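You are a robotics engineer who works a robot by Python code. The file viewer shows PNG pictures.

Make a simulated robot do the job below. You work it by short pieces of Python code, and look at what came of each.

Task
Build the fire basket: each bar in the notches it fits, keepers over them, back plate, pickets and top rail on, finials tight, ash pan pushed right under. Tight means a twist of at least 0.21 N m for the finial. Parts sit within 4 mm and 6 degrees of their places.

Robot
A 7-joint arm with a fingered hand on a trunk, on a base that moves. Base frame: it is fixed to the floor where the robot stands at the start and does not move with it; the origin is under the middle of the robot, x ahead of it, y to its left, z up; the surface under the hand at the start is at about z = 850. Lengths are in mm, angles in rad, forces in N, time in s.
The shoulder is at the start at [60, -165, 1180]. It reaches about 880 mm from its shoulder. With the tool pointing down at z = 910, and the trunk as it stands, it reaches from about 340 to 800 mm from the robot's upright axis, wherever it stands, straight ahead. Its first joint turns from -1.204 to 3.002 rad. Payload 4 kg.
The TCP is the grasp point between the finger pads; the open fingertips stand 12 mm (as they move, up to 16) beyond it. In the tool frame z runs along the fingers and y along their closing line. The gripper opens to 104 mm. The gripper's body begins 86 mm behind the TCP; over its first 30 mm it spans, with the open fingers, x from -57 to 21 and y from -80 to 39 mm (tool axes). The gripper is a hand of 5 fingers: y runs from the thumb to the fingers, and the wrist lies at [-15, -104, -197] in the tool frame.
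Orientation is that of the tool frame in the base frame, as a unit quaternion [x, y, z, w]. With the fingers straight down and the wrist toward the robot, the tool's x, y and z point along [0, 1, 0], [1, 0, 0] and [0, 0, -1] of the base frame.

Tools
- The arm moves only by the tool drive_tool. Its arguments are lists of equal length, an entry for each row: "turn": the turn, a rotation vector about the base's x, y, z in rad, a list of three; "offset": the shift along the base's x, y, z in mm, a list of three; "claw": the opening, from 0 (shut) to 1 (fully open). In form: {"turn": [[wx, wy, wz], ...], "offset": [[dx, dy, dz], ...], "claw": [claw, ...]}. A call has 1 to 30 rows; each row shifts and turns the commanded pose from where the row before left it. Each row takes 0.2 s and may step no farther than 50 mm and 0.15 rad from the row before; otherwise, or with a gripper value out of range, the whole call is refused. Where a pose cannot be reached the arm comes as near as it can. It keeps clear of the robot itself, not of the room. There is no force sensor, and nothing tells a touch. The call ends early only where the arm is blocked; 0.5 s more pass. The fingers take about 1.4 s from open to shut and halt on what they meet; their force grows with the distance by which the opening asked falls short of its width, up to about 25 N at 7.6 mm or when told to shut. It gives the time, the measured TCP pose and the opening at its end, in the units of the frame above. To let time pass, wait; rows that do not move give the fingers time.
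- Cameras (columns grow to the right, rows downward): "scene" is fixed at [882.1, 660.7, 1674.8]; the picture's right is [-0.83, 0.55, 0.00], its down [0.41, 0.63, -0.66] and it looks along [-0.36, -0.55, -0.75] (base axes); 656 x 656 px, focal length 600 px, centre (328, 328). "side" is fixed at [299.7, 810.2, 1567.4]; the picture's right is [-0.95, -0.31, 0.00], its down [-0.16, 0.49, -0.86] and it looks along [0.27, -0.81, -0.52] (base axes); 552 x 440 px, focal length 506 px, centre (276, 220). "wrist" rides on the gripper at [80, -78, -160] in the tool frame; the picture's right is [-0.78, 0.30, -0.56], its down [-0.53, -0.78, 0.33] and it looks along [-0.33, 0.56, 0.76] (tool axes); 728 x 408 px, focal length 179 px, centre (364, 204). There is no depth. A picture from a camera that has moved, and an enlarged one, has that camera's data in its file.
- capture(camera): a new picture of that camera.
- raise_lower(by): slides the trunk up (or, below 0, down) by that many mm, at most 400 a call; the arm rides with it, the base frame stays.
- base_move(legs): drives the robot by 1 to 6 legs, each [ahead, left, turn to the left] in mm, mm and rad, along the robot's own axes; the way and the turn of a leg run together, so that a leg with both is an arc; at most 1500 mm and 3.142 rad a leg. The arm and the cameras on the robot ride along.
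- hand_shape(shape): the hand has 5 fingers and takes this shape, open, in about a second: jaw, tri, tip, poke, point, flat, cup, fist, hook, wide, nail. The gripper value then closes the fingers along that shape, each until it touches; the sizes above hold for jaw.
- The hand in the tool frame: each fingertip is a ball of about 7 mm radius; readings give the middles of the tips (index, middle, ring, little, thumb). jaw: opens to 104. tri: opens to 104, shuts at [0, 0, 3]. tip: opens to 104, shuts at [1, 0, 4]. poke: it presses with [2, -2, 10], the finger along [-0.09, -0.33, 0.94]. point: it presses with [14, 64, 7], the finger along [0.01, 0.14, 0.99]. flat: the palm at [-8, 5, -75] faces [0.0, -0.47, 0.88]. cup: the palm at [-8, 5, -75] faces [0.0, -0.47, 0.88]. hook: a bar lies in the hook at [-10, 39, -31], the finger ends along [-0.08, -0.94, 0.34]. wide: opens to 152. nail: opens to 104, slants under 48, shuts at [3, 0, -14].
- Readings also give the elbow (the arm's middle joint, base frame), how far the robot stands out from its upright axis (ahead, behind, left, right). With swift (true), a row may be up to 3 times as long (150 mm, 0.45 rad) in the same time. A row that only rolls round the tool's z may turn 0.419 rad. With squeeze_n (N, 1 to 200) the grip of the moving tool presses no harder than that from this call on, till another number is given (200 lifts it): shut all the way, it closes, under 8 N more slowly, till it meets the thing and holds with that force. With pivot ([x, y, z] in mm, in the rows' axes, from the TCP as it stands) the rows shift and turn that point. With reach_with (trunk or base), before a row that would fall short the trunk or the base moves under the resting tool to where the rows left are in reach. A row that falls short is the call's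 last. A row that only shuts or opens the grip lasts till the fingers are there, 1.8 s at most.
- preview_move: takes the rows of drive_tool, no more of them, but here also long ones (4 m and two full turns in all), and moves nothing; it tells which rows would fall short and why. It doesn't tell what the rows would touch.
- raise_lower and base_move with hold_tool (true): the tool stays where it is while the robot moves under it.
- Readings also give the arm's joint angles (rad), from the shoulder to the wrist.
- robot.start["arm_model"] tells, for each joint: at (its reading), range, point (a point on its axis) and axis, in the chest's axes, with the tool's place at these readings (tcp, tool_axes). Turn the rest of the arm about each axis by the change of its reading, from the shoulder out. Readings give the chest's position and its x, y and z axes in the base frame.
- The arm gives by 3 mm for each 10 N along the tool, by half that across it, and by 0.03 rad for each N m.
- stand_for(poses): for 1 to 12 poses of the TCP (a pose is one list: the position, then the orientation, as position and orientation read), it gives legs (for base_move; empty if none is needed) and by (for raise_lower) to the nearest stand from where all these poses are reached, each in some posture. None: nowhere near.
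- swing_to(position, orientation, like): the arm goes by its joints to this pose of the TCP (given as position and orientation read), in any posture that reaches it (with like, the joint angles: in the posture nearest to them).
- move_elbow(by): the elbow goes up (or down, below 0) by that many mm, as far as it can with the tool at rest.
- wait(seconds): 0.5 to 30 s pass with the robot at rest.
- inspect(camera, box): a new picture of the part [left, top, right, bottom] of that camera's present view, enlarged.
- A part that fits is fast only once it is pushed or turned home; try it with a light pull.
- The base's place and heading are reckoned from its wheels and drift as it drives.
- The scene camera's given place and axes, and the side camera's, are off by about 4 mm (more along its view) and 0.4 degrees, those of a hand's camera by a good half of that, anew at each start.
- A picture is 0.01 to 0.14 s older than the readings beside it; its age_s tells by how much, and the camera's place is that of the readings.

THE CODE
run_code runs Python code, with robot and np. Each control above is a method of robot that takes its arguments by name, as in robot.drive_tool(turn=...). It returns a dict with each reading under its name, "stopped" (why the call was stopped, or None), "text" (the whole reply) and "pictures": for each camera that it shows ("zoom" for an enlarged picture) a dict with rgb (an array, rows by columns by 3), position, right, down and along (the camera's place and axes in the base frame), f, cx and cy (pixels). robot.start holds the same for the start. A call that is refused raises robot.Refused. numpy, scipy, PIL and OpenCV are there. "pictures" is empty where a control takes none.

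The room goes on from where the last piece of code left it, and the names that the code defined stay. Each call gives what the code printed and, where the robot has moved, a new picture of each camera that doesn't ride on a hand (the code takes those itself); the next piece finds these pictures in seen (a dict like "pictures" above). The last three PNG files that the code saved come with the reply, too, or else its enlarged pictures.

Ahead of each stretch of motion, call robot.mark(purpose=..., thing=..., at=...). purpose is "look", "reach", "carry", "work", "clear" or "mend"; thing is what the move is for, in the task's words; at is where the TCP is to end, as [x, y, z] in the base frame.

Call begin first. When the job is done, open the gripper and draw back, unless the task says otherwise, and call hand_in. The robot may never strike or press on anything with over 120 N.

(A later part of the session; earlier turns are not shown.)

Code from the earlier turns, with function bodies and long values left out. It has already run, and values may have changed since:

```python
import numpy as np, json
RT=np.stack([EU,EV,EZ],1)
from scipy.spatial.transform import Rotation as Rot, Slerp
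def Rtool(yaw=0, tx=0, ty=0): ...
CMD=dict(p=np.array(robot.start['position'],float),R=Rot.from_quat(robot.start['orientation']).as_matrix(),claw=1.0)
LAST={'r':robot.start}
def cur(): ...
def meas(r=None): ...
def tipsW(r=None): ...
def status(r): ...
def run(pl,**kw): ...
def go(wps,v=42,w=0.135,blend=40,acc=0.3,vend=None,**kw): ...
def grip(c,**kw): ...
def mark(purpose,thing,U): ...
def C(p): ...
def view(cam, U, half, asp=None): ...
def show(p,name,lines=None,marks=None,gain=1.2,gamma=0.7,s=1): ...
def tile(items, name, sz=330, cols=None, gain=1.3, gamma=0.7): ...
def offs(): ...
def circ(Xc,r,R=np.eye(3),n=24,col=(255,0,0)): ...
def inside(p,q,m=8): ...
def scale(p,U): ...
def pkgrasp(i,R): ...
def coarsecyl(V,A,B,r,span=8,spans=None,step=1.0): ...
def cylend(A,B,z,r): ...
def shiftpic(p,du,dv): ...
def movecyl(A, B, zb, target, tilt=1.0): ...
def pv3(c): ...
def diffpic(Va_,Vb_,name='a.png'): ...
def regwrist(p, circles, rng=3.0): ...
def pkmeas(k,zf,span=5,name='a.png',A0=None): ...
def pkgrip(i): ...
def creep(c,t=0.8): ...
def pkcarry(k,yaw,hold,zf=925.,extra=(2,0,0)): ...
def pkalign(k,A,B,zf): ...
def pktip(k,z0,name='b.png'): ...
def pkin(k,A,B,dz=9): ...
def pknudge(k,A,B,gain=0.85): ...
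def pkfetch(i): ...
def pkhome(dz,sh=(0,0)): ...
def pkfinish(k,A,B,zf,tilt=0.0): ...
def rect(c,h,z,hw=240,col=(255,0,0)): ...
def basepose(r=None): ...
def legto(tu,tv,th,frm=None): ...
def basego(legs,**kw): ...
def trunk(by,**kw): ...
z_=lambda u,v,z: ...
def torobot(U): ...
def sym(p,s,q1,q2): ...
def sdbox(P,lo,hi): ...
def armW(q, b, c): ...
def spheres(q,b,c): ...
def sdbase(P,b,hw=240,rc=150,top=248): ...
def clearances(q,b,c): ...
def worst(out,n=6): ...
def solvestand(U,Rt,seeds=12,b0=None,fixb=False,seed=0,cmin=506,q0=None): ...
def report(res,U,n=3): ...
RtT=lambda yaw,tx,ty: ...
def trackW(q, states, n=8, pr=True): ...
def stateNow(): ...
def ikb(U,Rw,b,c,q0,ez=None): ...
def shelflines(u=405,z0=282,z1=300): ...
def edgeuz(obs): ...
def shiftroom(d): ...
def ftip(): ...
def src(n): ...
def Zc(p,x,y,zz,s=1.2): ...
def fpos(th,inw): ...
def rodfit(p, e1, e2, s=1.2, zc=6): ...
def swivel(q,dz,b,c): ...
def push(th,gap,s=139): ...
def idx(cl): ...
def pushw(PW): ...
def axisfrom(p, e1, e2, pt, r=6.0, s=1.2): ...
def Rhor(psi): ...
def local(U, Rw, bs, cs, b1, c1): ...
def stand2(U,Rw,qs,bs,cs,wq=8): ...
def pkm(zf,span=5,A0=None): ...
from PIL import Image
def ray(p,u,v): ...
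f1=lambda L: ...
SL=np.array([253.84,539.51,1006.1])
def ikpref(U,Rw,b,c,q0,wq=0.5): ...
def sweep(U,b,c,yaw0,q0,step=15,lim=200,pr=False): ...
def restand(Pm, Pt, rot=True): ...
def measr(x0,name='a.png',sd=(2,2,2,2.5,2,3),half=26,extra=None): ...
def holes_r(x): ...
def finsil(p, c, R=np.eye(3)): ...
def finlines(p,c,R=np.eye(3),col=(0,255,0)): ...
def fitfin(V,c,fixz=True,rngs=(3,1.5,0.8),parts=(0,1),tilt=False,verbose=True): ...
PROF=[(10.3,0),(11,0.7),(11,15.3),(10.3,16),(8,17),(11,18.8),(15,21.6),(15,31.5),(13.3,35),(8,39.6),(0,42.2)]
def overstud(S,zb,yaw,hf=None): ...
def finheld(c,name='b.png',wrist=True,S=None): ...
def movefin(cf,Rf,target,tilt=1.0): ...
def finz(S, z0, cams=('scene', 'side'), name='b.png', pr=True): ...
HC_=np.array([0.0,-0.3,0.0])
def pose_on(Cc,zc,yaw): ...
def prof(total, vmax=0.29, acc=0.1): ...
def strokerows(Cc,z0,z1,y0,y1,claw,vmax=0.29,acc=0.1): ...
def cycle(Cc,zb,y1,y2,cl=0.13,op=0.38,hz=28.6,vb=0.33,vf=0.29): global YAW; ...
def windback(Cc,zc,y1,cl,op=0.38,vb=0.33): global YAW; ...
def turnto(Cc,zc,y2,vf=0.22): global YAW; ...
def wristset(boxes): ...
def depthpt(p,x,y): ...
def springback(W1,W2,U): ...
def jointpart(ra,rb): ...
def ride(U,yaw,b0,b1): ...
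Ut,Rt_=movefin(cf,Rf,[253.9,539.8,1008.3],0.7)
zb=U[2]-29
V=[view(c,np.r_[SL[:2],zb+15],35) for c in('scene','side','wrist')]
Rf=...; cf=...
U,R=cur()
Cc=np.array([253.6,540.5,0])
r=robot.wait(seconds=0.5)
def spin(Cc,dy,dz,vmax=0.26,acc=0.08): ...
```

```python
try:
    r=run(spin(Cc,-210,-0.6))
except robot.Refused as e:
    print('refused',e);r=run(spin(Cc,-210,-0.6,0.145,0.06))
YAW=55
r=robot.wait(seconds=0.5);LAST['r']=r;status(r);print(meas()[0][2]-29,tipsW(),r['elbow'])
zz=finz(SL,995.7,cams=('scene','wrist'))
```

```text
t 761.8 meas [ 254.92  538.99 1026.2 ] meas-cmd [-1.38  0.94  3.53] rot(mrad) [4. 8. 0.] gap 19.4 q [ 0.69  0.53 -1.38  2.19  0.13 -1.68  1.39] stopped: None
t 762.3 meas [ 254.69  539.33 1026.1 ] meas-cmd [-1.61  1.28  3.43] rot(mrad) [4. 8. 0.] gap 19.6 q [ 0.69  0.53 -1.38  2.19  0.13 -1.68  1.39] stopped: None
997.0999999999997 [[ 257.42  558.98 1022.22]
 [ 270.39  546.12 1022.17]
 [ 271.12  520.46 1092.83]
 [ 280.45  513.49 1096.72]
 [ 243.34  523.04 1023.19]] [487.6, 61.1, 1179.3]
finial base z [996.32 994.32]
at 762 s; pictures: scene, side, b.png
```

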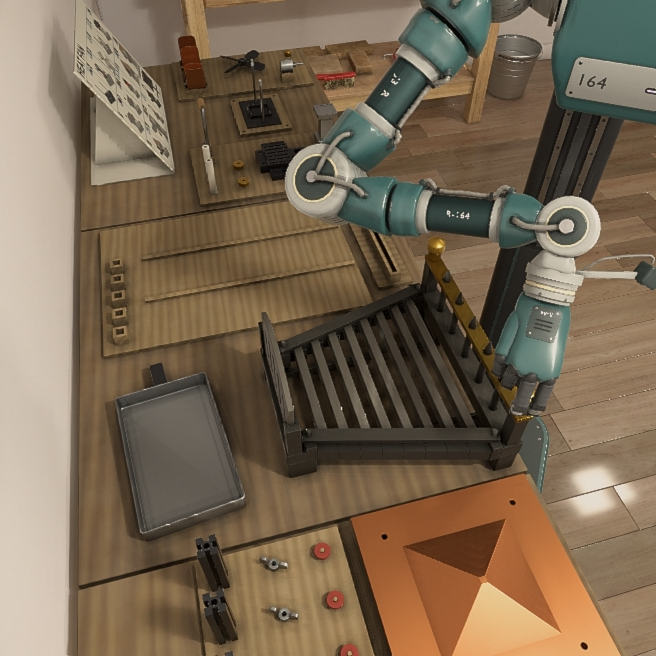

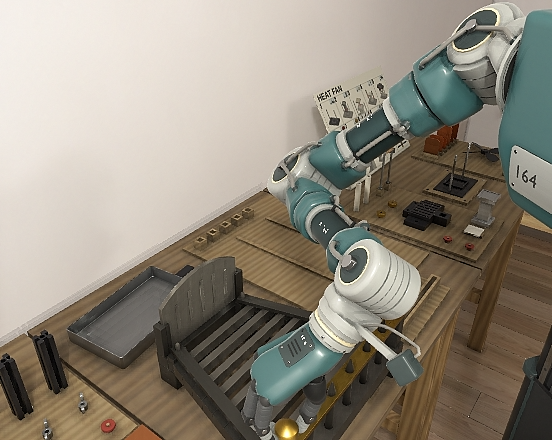

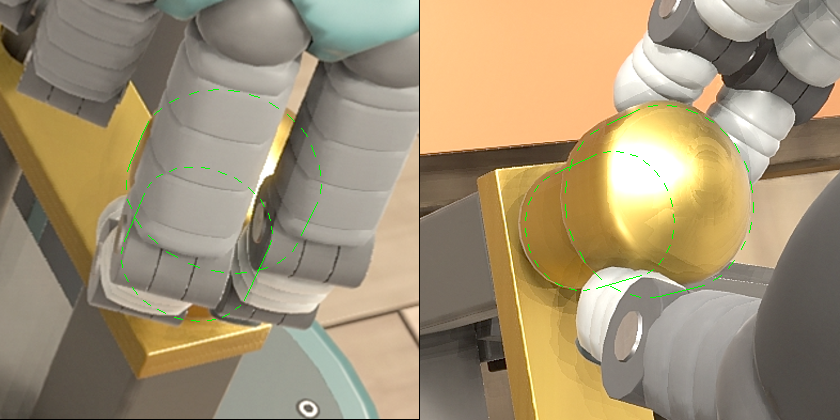

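```python
z_a=finz(SL,995.7,cams=('side',),name='a.png')
r=cycle(Cc,995.7,268,52,cl=0.13,hz=27.3)
r=robot.wait(seconds=0.5);LAST['r']=r;status(r);print(tipsW(),r['elbow'])
zz=finz(SL,995.2,cams=('scene','side','wrist'))
```

```text
finial base z [996.62]
t 768.0 meas [ 253.99  540.67 1023.  ] meas-cmd [0.4  0.47 0.  ] rot(mrad) [1. 4. 1.] gap 19.8 q [ 1.35  0.18 -1.84  1.47  1.8  -1.73 -2.43] stopped: None
t 771.4 meas [ 251.01  541.81 1022.6 ] meas-cmd [-2.78  1.08  0.35] rot(mrad) [ 4. 10.  2.] gap 19.5 q [ 0.69  0.51 -1.37  2.17  0.14 -1.69  1.45] stopped: None
t 771.9 meas [ 251.01  541.81 1022.6 ] meas-cmd [-2.78  1.08  0.35] rot(mrad) [3. 8. 0.] gap 19.5 q [ 0.69  0.51 -1.37  2.17  0.14 -1.7   1.45] stopped: None
[[ 253.1   559.33 1018.84]
 [ 269.2   550.69 1020.19]
 [ 268.11  523.06 1087.41]
 [ 278.2   514.95 1093.21]
 [ 238.74  527.28 1019.25]] [486.2, 65.5, 1175.5]
finial base z [992.14 995.88 992.08]
at 772 s; pictures: scene, side, a.png, b.png
```

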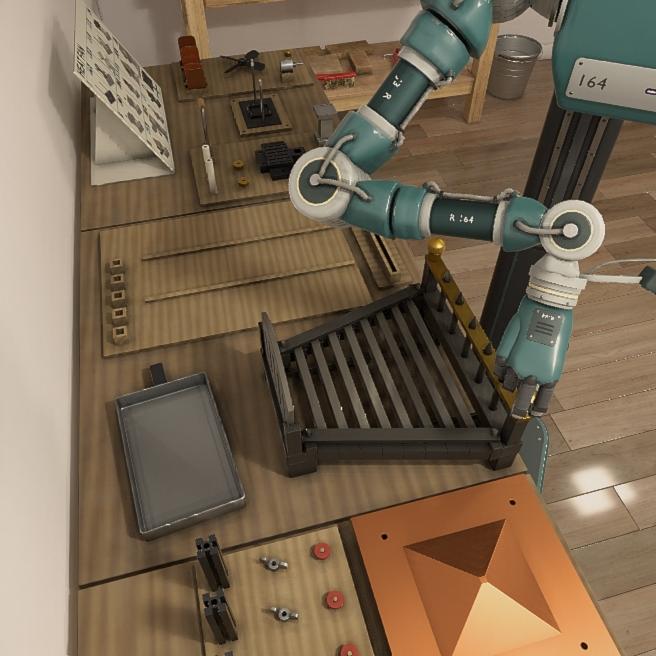

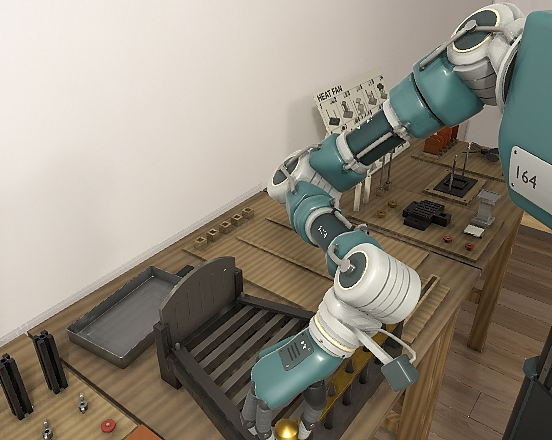

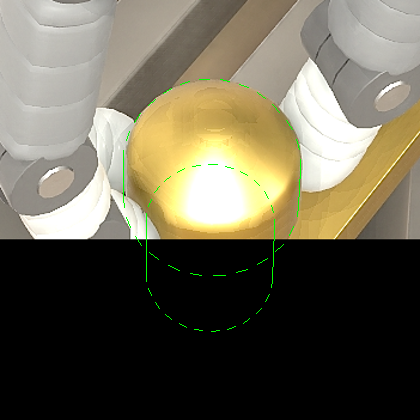

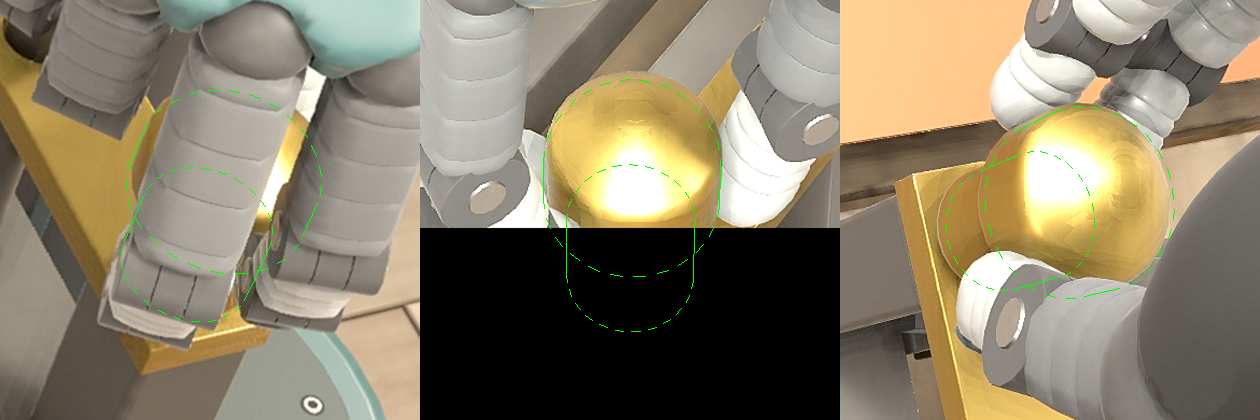

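```python
def pose_on(Cc,zc,yaw):
    Rt=RtT(yaw,0,0);o=np.array([2.2,-0.9,0])*np.clip((170-yaw)/120,0,1)
    return np.r_[Cc[:2],zc]+o-Rt@HC_,Rtool(yaw,0,0)
zb=994.9
for k in range(3):
    r=cycle(Cc,zb,268,52,cl=0.13,hz=27.6);zb-=0.75
    print(tipsW()[[0,1,4]]);z=finz(SL,zb+1,cams=('side',),name='a.png')
zz=finz(SL,zb,cams=('side','wrist'))
```

```text
t 778.2 meas [ 253.94  540.22 1019.2 ] meas-cmd [ 0.35  0.02 -3.3 ] rot(mrad) [0. 0. 5.] gap 20.2 q [ 1.35  0.18 -1.85  1.46  1.8  -1.72 -2.43] stopped: None
t 781.6 meas [ 250.38  540.62 1019.1 ] meas-cmd [-5.57  0.77 -2.65] rot(mrad) [-2. 10.  8.] gap 18.9 q [ 0.71  0.52 -1.4   2.17  0.15 -1.68  1.46] stopped: None
[[ 251.65  558.4  1014.94]
 [ 266.54  548.72 1015.41]
 [ 238.12  524.54 1016.57]]
finial base z [995.21]
t 787.5 meas [ 254.46  541.7  1022.3 ] meas-cmd [0.87 1.5  0.55] rot(mrad) [-1.  6. -1.] gap 22.9 q [ 1.36  0.18 -1.87  1.46  1.82 -1.71 -2.44] stopped: None
t 791.2 meas [ 252.08  540.93 1022.3 ] meas-cmd [-3.87  1.08  1.3 ] rot(mrad) [ 2. 12.  0.] gap 19.9 q [ 0.68  0.52 -1.36  2.17  0.14 -1.69  1.44] stopped: None
[[ 254.67  559.43 1018.6 ]
 [ 269.78  546.75 1019.4 ]
 [ 238.27  526.7  1019.94]]
finial base z [994.38]
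t 796.7 meas [ 253.52  542.52 1019.4 ] meas-cmd [-0.07  2.32 -1.6 ] rot(mrad) [ 1.  6. -1.] gap 23.1 q [ 1.35  0.18 -1.85  1.46  1.81 -1.71 -2.43] stopped: None
t 800.2 meas [ 250.86  540.48 1019.6 ] meas-cmd [-5.09  0.63 -0.65] rot(mrad) [ 5.  7. -2.] gap 22.4 q [ 0.69  0.52 -1.38  2.17  0.14 -1.69  1.46] stopped: None
[[ 254.11  559.41 1016.37]
 [ 268.94  548.66 1016.61]
 [ 239.25  526.71 1016.61]]
finial base z [993.65]
finial base z [993.62 993.03]
at 800 s; pictures: scene, side, a.png, b.png
```

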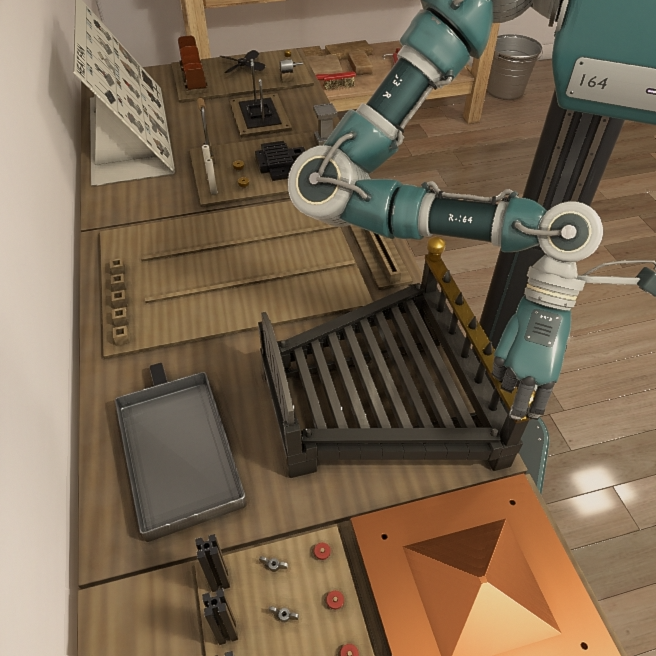

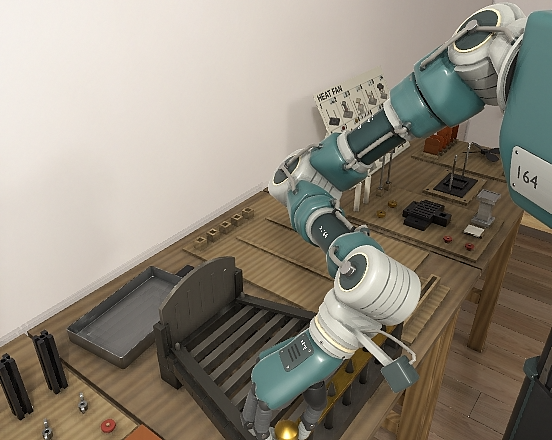

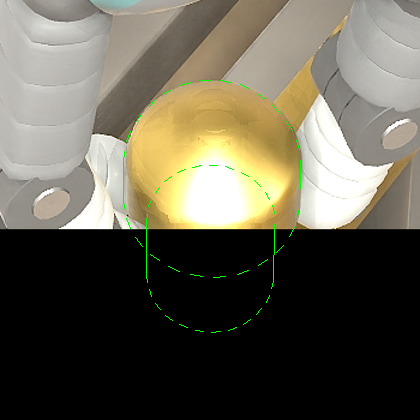

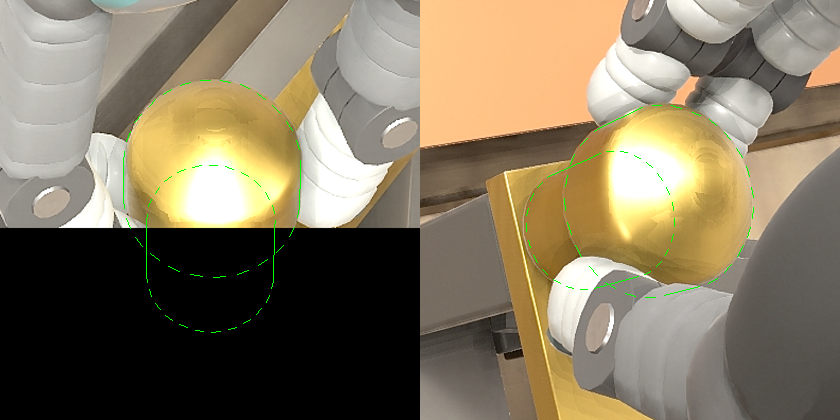

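```python
def pose_on(Cc,zc,yaw):
    Rt=RtT(yaw,0,0);return np.r_[Cc[:2],zc]-Rt@HC_,Rtool(yaw,0,0)
Cc=np.array([252.9,540.6,0]);HC_=np.array([-0.8,0.4,0])
def tipsT(r=None):
    r=r or LAST['r'];U,R=meas(r);Rt=RT.T@R;return ((tipsW()-U)@Rt)[[0,1,4]].round(1).tolist()
r=cycle(Cc,992.9,268,52,cl=0.13,hz=28.6)
r=robot.wait(seconds=0.5);LAST['r']=r;status(r);print(tipsT())
zz=finz(SL,993,cams=('side','wrist'))
```

```text
t 805.7 meas [ 253.67  541.83 1019.7 ] meas-cmd [-0.05  0.86 -1.8 ] rot(mrad) [ 3.  9. -5.] gap 23.4 q [ 1.36  0.18 -1.88  1.46  1.83 -1.7  -2.44] stopped: None
t 809.1 meas [ 249.82  541.27 1018.2 ] meas-cmd [-2.2   0.49 -2.55] rot(mrad) [ 1.  8. -7.] gap 21.6 q [ 0.67  0.51 -1.36  2.16  0.13 -1.7   1.44] stopped: None
t 809.6 meas [ 249.95  541.21 1018.2 ] meas-cmd [-2.07  0.43 -2.55] rot(mrad) [ 1.  8. -7.] gap 21.6 q [ 0.67  0.5  -1.36  2.16  0.13 -1.7   1.44] stopped: None
[[9.9, 15.7, 5.1], [-8.5, 17.7, 2.8], [0.3, -17.6, 1.9]]
finial base z [992.83 988.12]
at 810 s; pictures: scene, side, b.png
```

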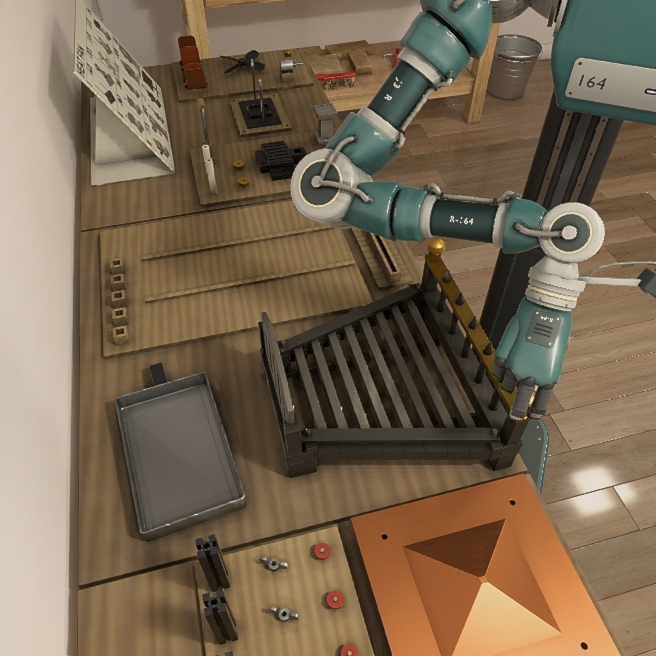

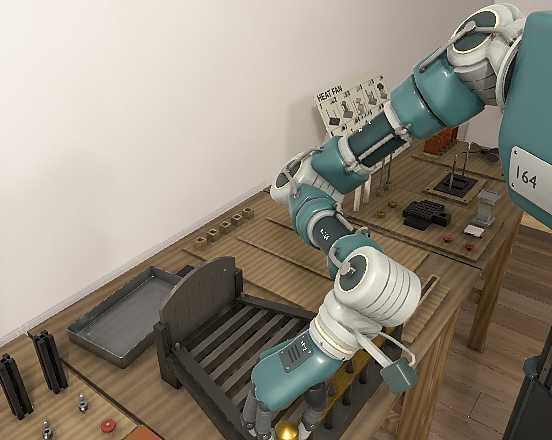

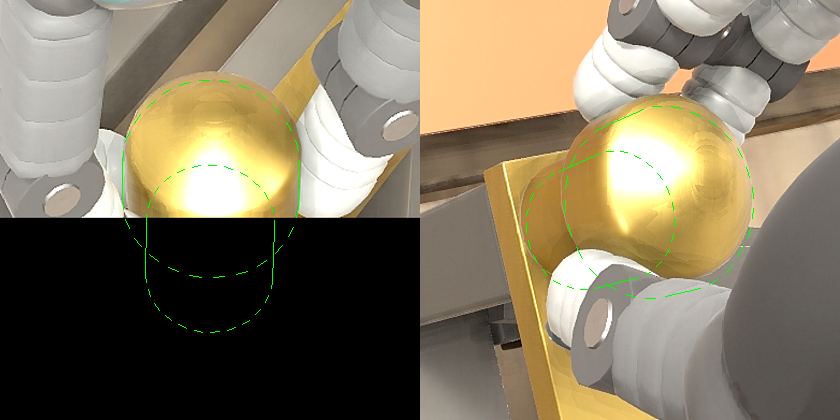

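```python
r=windback(Cc,1022.4,268,0.06)
print(tipsT())
r=turnto(Cc,1022.0,150,vf=0.24)
r=robot.wait(seconds=0.5);LAST['r']=r;status(r);print(tipsT())
zz=finz(SL,992.3,cams=('scene','side','wrist'))
```

```text
t 815.1 meas [ 253.34  542.14 1020.2 ] meas-cmd [-0.37  1.16 -2.2 ] rot(mrad) [ 3.  9. -1.] gap 19.3 q [ 1.35  0.18 -1.85  1.46  1.81 -1.72 -2.44] stopped: None
[[8.7, 16.8, 3.3], [-9.7, 19.6, 3.8], [-0.6, -18.2, 3.2]]
t 817.9 meas [ 252.23  537.9  1018.8 ] meas-cmd [-0.61 -1.81 -3.2 ] rot(mrad) [ 0.  0. -5.] gap 19.0 q [ 1.28  0.71 -1.82  1.91  1.57 -0.67 -0.6 ] stopped: None
t 818.5 meas [ 252.2   537.99 1018.7 ] meas-cmd [-0.65 -1.72 -3.3 ] rot(mrad) [ 0.  0. -5.] gap 19.0 q [ 1.28  0.71 -1.82  1.91  1.57 -0.67 -0.6 ] stopped: None
[[10.0, 16.1, 3.6], [-8.9, 18.9, 4.4], [1.1, -18.1, 3.2]]
finial base z [992.29 990.57 992.15]
at 818 s; pictures: scene, side, b.png
```

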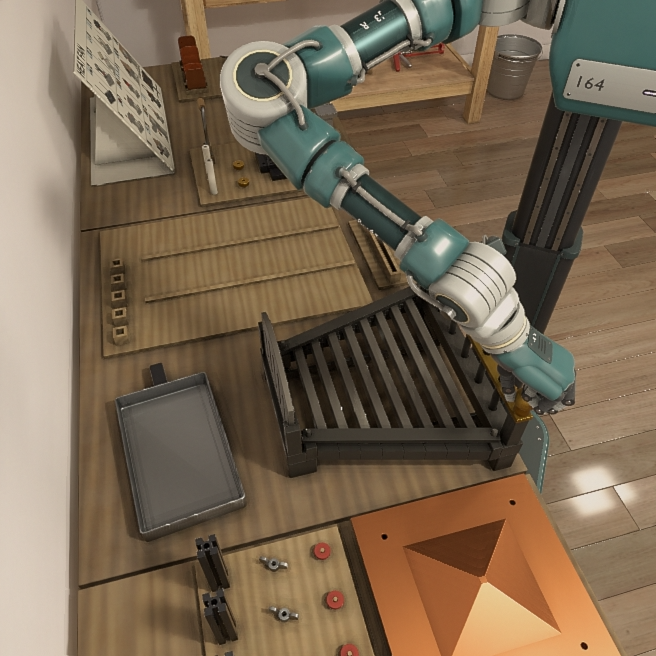

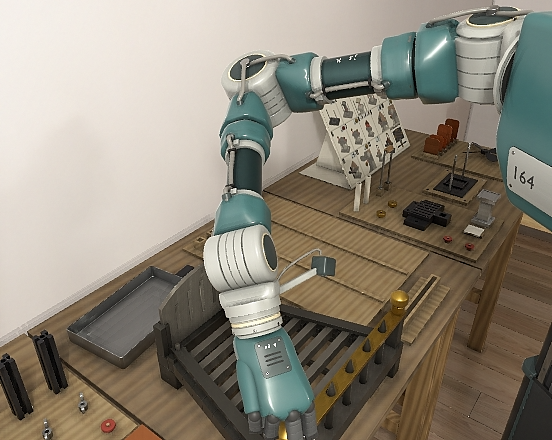

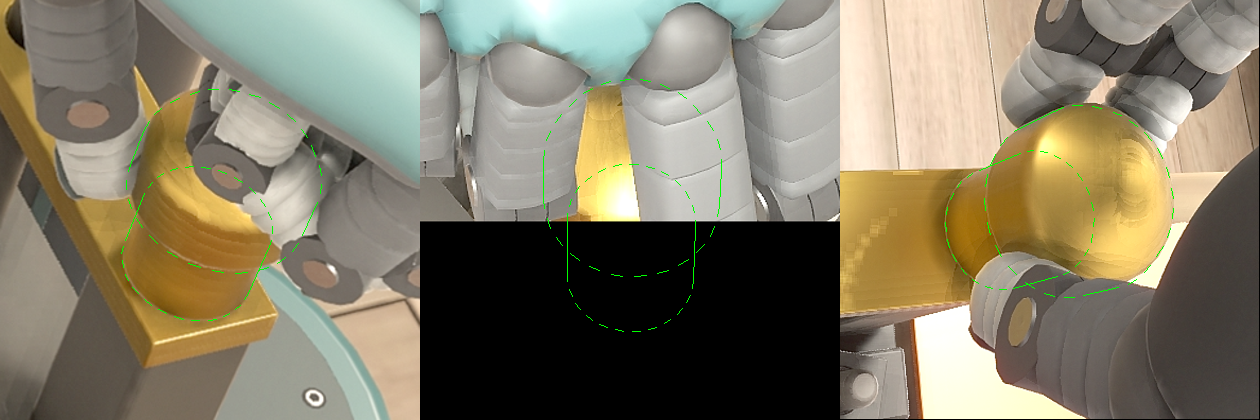

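```python
r=turnto(Cc,1021.8,110,vf=0.2)
print(tipsT())
zz=finz(SL,992.2,cams=('scene','side','wrist'))
```

```text
t 820.0 meas [ 250.46  538.95 1019.8 ] meas-cmd [-1.82 -1.   -2.  ] rot(mrad) [-7.  6. -3.] gap 19.1 q [ 1.06  0.77 -1.65  2.12  0.67 -0.84  0.61] stopped: None
[[10.0, 16.1, 3.6], [-9.2, 18.4, 3.3], [1.1, -18.1, 3.2]]
finial base z [991.52 992.34 991.36]
at 820 s; pictures: scene, side, b.png
```

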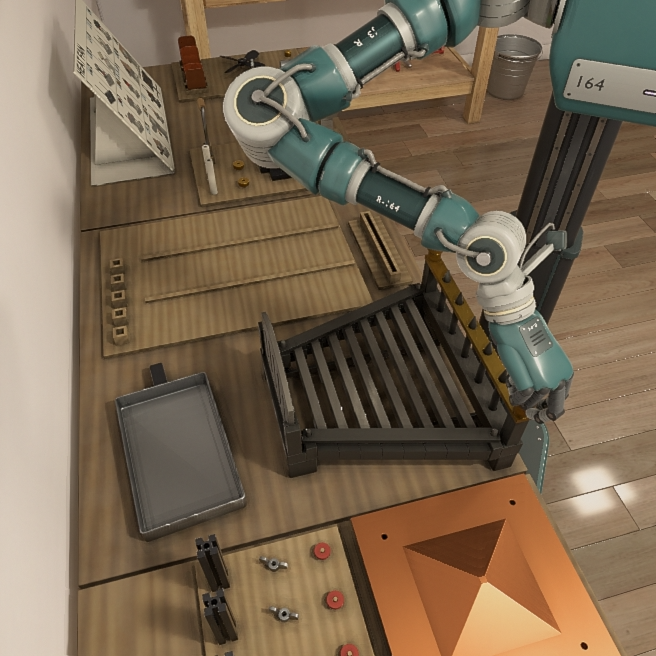

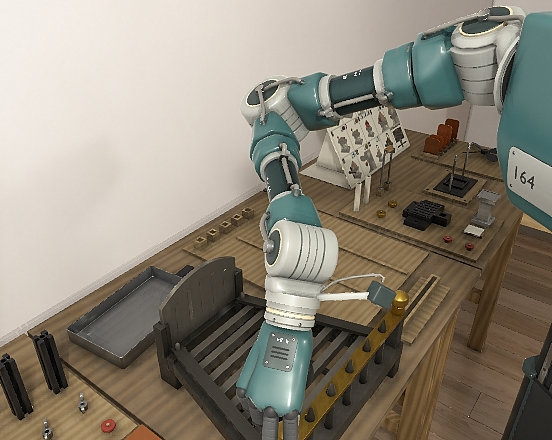

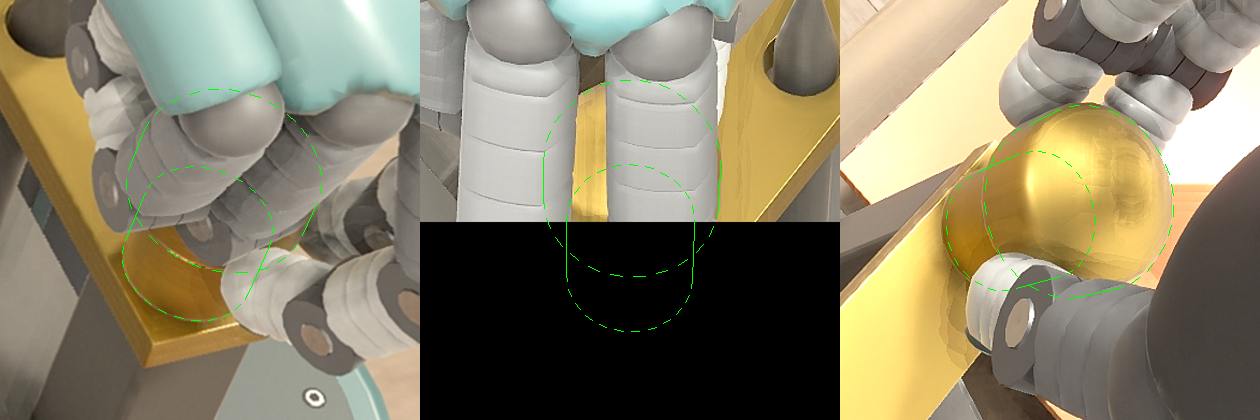

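```python
r=turnto(Cc,1021.6,75,vf=0.18)
print(tipsT())
zz=finz(SL,992.2,cams=('scene','side','wrist'))
```

```text
t 821.3 meas [ 250.09  540.84 1018.  ] meas-cmd [-1.94  0.41 -3.6 ] rot(mrad) [-2.  8.  5.] gap 19.1 q [ 0.85  0.65 -1.52  2.2   0.29 -1.33  1.23] stopped: None
[[10.0, 16.1, 3.6], [-7.0, 19.0, 3.5], [0.3, -19.6, 3.1]]
finial base z [991.73 992.23 990.18]
at 821 s; pictures: scene, side, b.png
```

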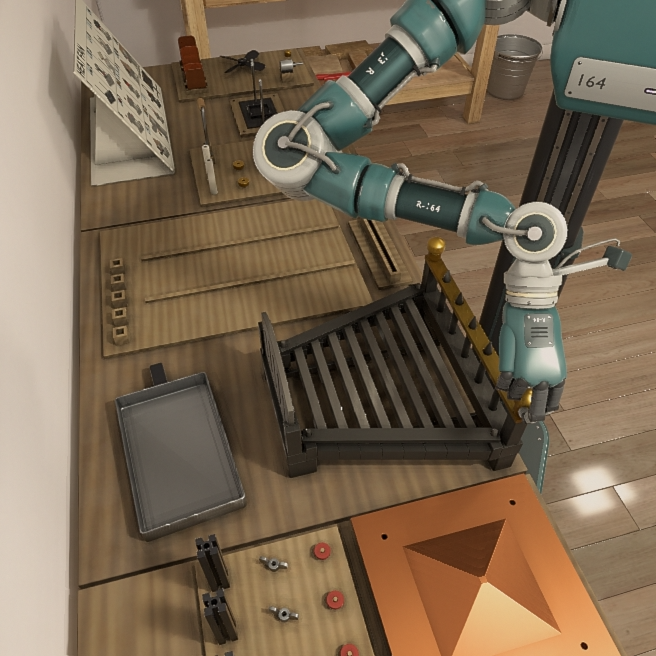

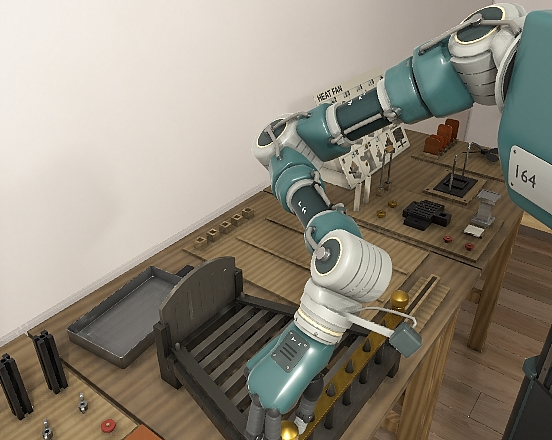

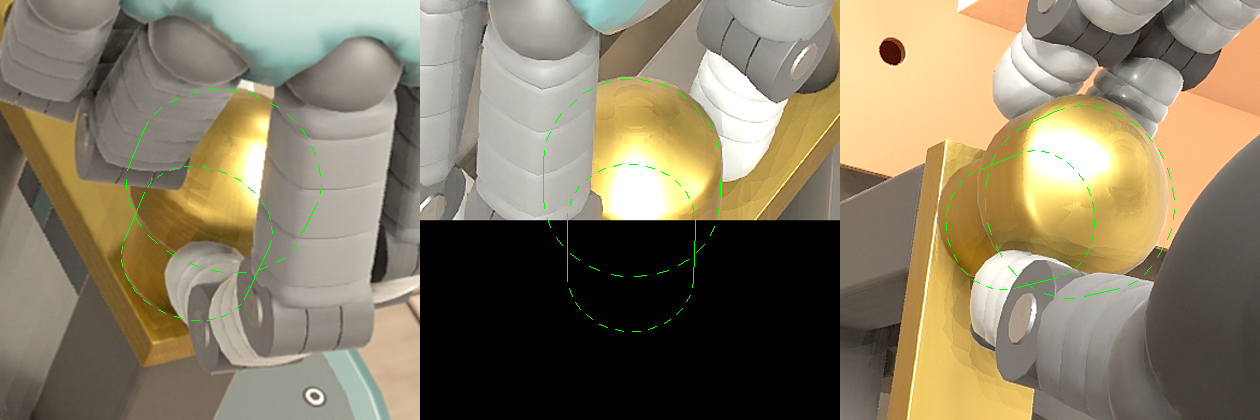

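```python
r=turnto(Cc,1021.4,50,vf=0.14)
print(tipsT(),r['elbow'])
zz=finz(SL,992.2,cams=('scene','side','wrist'))
```

```text
t 822.4 meas [ 249.59  542.78 1021.  ] meas-cmd [-2.44  1.97 -0.4 ] rot(mrad) [ 2. 12.  3.] gap 18.6 q [ 0.77  0.51 -1.46  2.16  0.18 -1.7   1.55] stopped: None
[[10.8, 14.9, 4.1], [-7.8, 19.4, 3.2], [-0.9, -18.8, 3.4]] [500.8, 73.0, 1191.8]
finial base z [988.24 992.13 989.01]
at 822 s; pictures: scene, side, b.png
```

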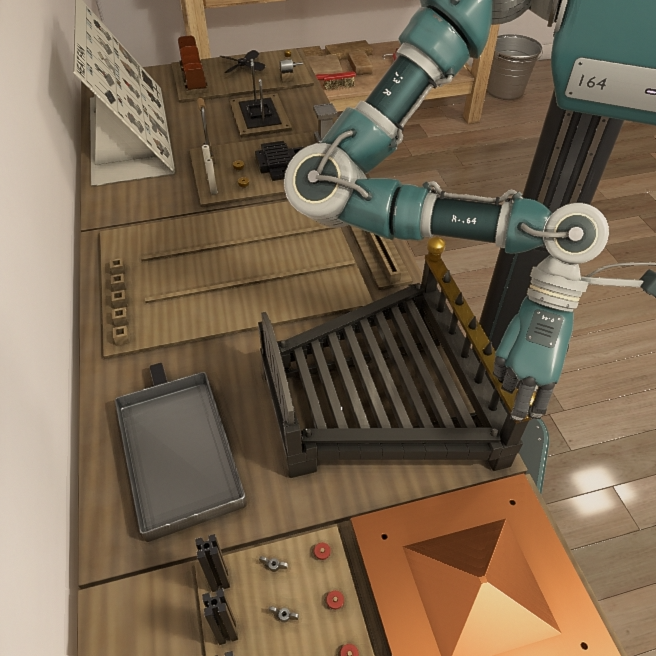

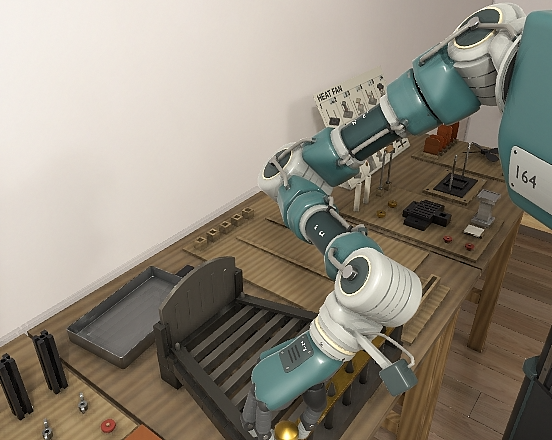

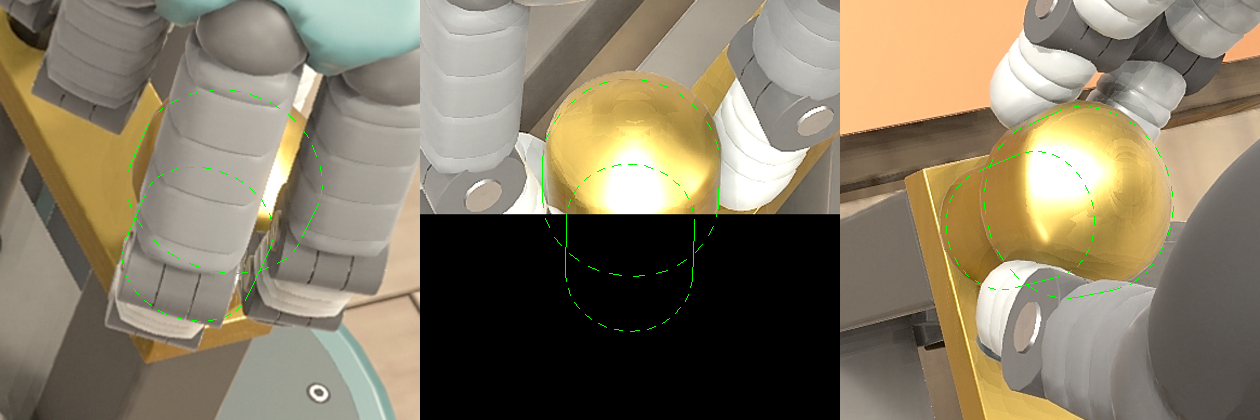

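```python
r=windback(Cc,1021.8,150,0.06)
print(tipsT())
r=turnto(Cc,1021.6,115,vf=0.15)
print(tipsT())
zz=finz(SL,992.0,cams=('scene','side','wrist'))
```

```text
t 826.7 meas [ 253.5   541.98 1020.1 ] meas-cmd [ 0.66  2.28 -1.7 ] rot(mrad) [ 3. -0. -3.] gap 25.3 q [ 1.32  0.7  -1.87  1.91  1.59 -0.64 -0.61] stopped: None
[[9.0, 18.1, 2.8], [-9.0, 17.4, 3.1], [-0.5, -17.4, 1.2]]
t 828.4 meas [ 252.57  541.32 1020.1 ] meas-cmd [ 0.23  1.42 -1.5 ] rot(mrad) [3. 3. 6.] gap 22.1 q [ 1.15  0.77 -1.74  2.1   0.75 -0.74  0.51] stopped: None
[[8.6, 16.9, 3.7], [-9.0, 17.4, 3.1], [-5.9, -18.4, 2.5]]
finial base z [991.46 996.01 991.27]
at 828 s; pictures: scene, side, b.png
```

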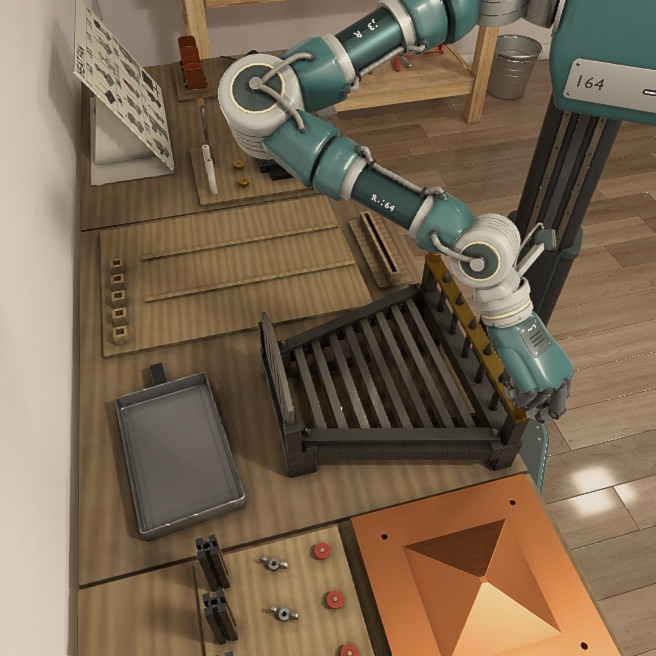

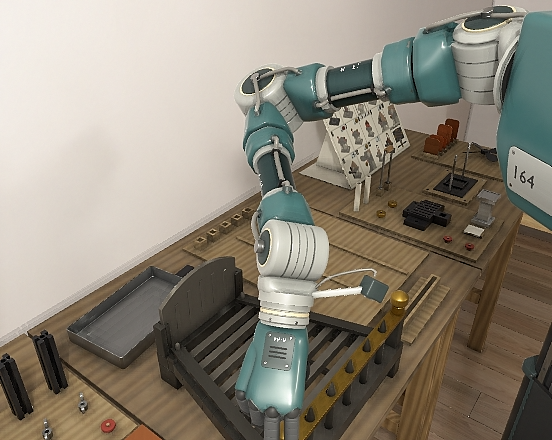

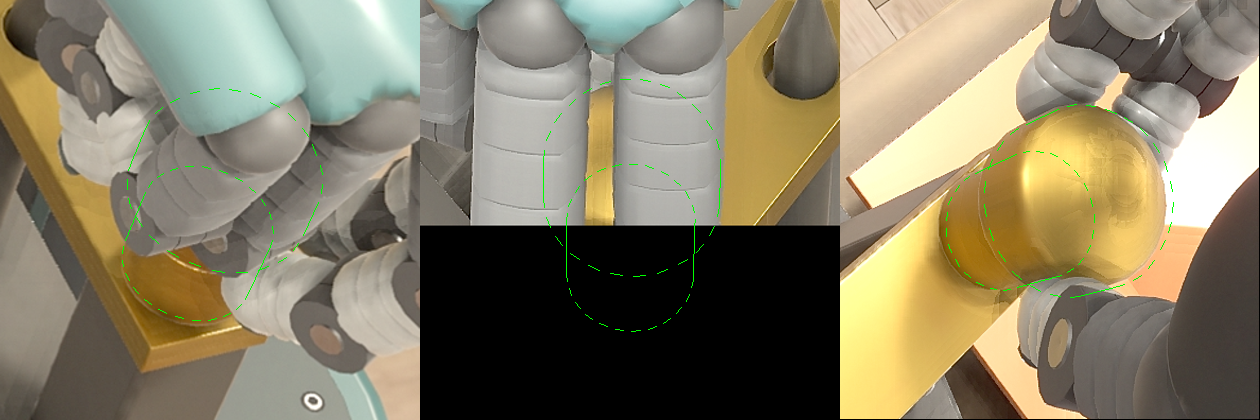

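```python
r=robot.wait(seconds=0.6);LAST['r']=r;status(r);print(tipsT(),r['joint angles'],r['orientation'])
U,R=meas()
pA=view('wrist',np.r_[SL[:2],1022],20)
show(pA,'a.png',s=1.6,gain=1.0,gamma=1.0)
```

```text
t 829.0 meas [ 255.08  542.03 1020.  ] meas-cmd [ 2.74  2.13 -1.6 ] rot(mrad) [8. 1. 4.] gap 21.7 q [ 1.15  0.78 -1.74  2.1   0.75 -0.75  0.51] stopped: None
[[9.2, 16.9, 2.2], [-9.9, 16.0, 2.8], [-3.7, -17.8, 1.4]] [1.152, 0.775, -1.74, 2.101, 0.752, -0.749, 0.511] [-0.044, 0.999, 0.004, 0.001]
at 829 s; pictures: scene, side, a.png
```

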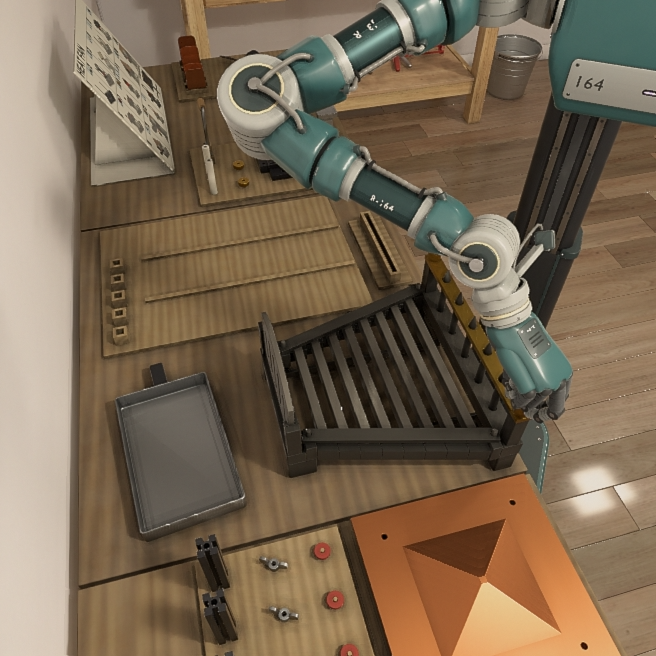

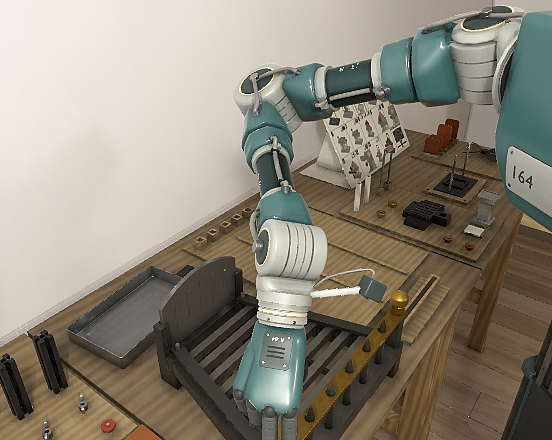

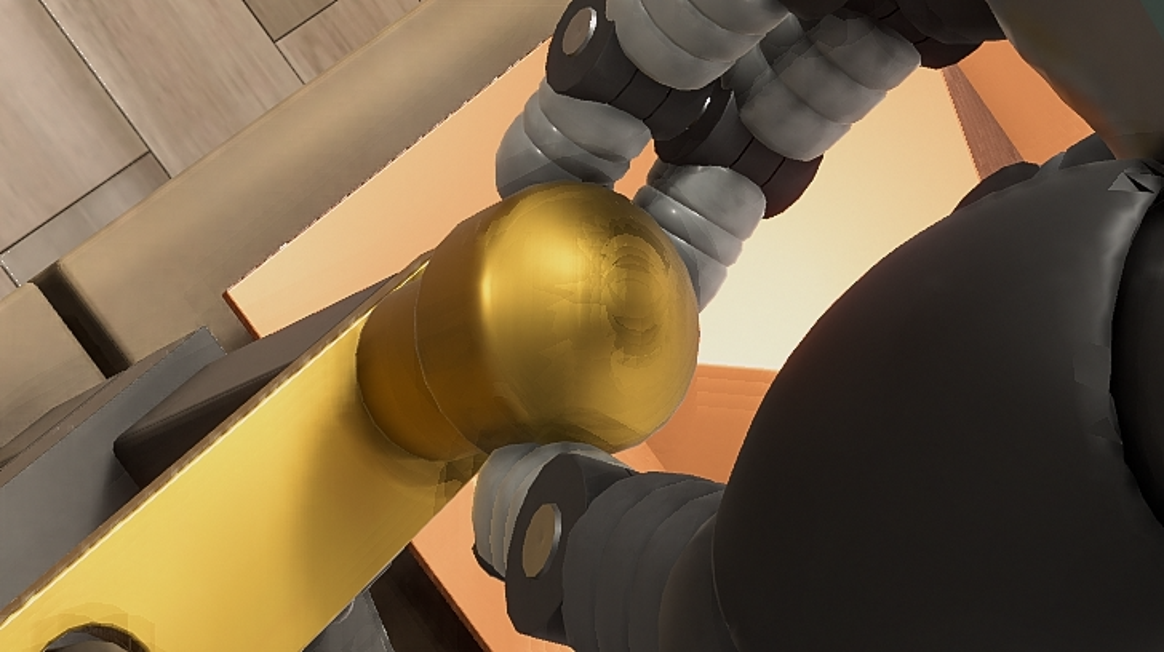

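```python
r=grip(0.0);print(tipsT())
r=turnto(Cc,1021.4,98,vf=0.1)
print(tipsT())
r=robot.wait(seconds=0.5);LAST['r']=r;status(r);print(tipsT(),r['joint angles'],r['orientation'])
pB=view('wrist',np.r_[SL[:2],1022],20)
show(pB,'a.png',s=1.6,gain=1.0,gamma=1.0)
```

```text
t 829.5 meas [ 255.34  541.91 1020.  ] meas-cmd [ 3.    2.01 -1.6 ] rot(mrad) [8. 1. 4.] gap 21.3 q [ 1.15  0.78 -1.74  2.1   0.75 -0.75  0.51] stopped: None
[[9.2, 16.9, 2.2], [-10.4, 15.0, 2.6], [-3.7, -17.8, 1.4]]
t 830.7 meas [ 260.23  541.37 1020.6 ] meas-cmd [ 8.06  1.27 -0.8 ] rot(mrad) [ 6. -9. -8.] gap 20.2 q [ 1.02  0.75 -1.63  2.16  0.49 -0.99  0.88] stopped: None
[[6.4, 19.2, 2.8], [-8.7, 10.3, 1.4], [-1.5, -16.0, 2.1]]
t 831.2 meas [ 260.19  541.46 1020.6 ] meas-cmd [ 8.03  1.37 -0.8 ] rot(mrad) [ 4. -9. -8.] gap 19.5 q [ 1.02  0.75 -1.63  2.16  0.49 -0.99  0.88] stopped: None
[[6.4, 19.2, 2.8], [-8.6, 10.5, 1.5], [-1.5, -16.0, 2.1]] [1.016, 0.75, -1.627, 2.162, 0.49, -0.993, 0.876] [0.11, 0.994, 0.001, 0.005]
at 831 s; pictures: scene, side, a.png
```

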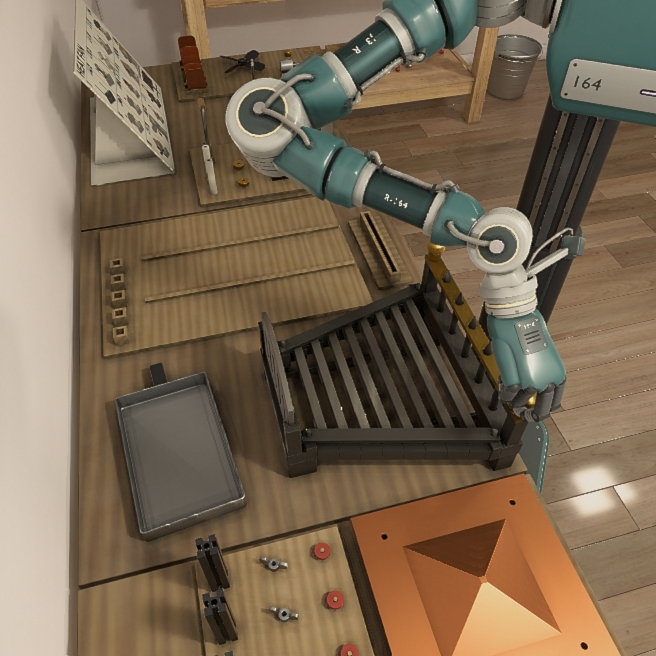

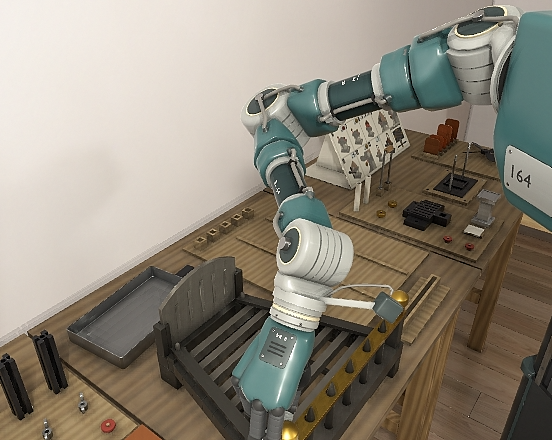

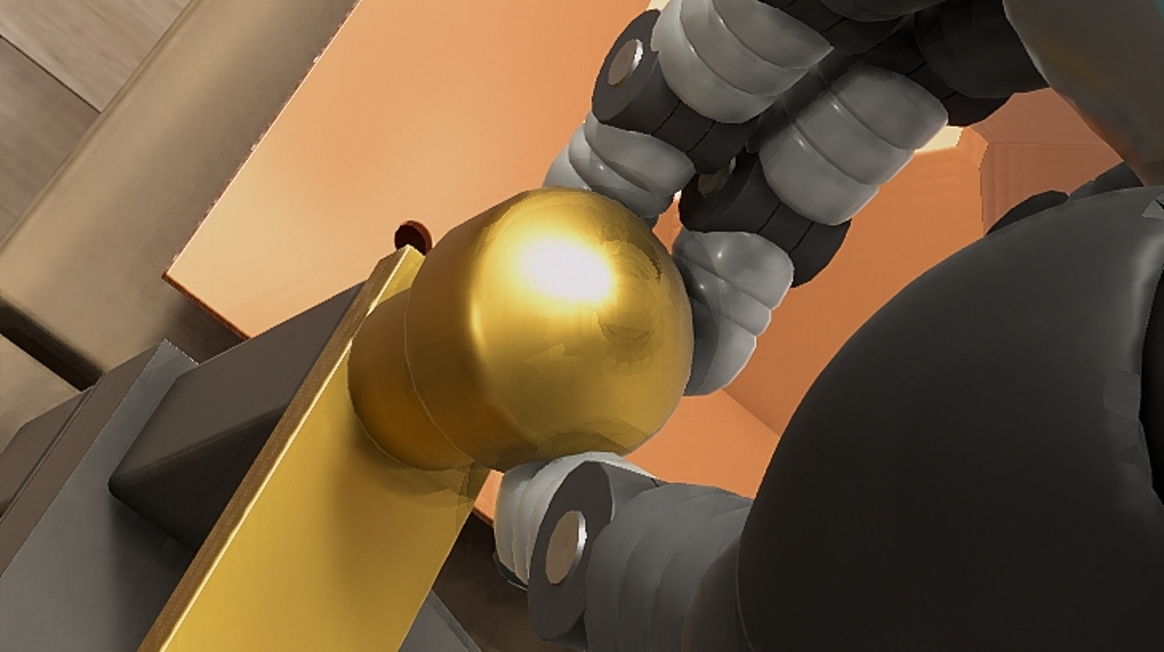

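```python
print(PROF)
def wcap():
    p=robot.capture(camera='wrist')['pictures']['wrist'];p['raw']=dict(p);return C(p)
def wzoom(box):
    p=robot.inspect(camera='wrist',box=box)['pictures']['zoom'];p['raw']=dict(p);return C(p)
WA=wcap();rA=LAST['r']
r=grip(0.38)
r=robot.wait(seconds=0.5);LAST['r']=r;status(r);print(tipsT(),r['joint angles'],r['orientation'])
WB=wcap();rB=r
print({k:WA[k] for k in('position','right','down','along')},{k:WB[k] for k in('position','right','down','along')})
Image.fromarray(np.vstack([WA['rgb'],WB['rgb']])).resize((1092,1224)).save('a.png')
```

```text
[(10.3, 0), (11, 0.7), (11, 15.3), (10.3, 16), (8, 17), (11, 18.8), (15, 21.6), (15, 31.5), (13.3, 35), (8, 39.6), (0, 42.2)]
t 832.7 meas [ 252.32  541.44 1020.2 ] meas-cmd [ 0.15  1.35 -1.2 ] rot(mrad) [ 2.  0. -4.] gap 40.0 q [ 1.01  0.75 -1.63  2.17  0.49 -0.99  0.89] stopped: None
t 833.2 meas [ 252.44  541.38 1020.2 ] meas-cmd [ 0.28  1.29 -1.2 ] rot(mrad) [ 2.  0. -4.] gap 39.3 q [ 1.01  0.75 -1.63  2.17  0.49 -0.99  0.89] stopped: None
[[7.9, 26.8, 4.3], [-8.8, 26.5, 3.8], [0.5, -27.5, 2.3]] [1.011, 0.747, -1.627, 2.166, 0.489, -0.991, 0.885] [0.108, 0.994, 0.001, 0.0]
{'position': array([ 322.01,  367.26, 1174.55]), 'right': array([0.81, 0.14, 0.56]), 'down': array([ 0.38, -0.87, -0.33]), 'along': array([ 0.44,  0.48, -0.76])} {'position': array([ 316.87,  370.82, 1174.26]), 'right': array([0.82, 0.14, 0.56]), 'down': array([ 0.38, -0.86, -0.33]), 'along': array([ 0.44,  0.48, -0.76])}
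at 833 s; pictures: scene, side, a.png
```

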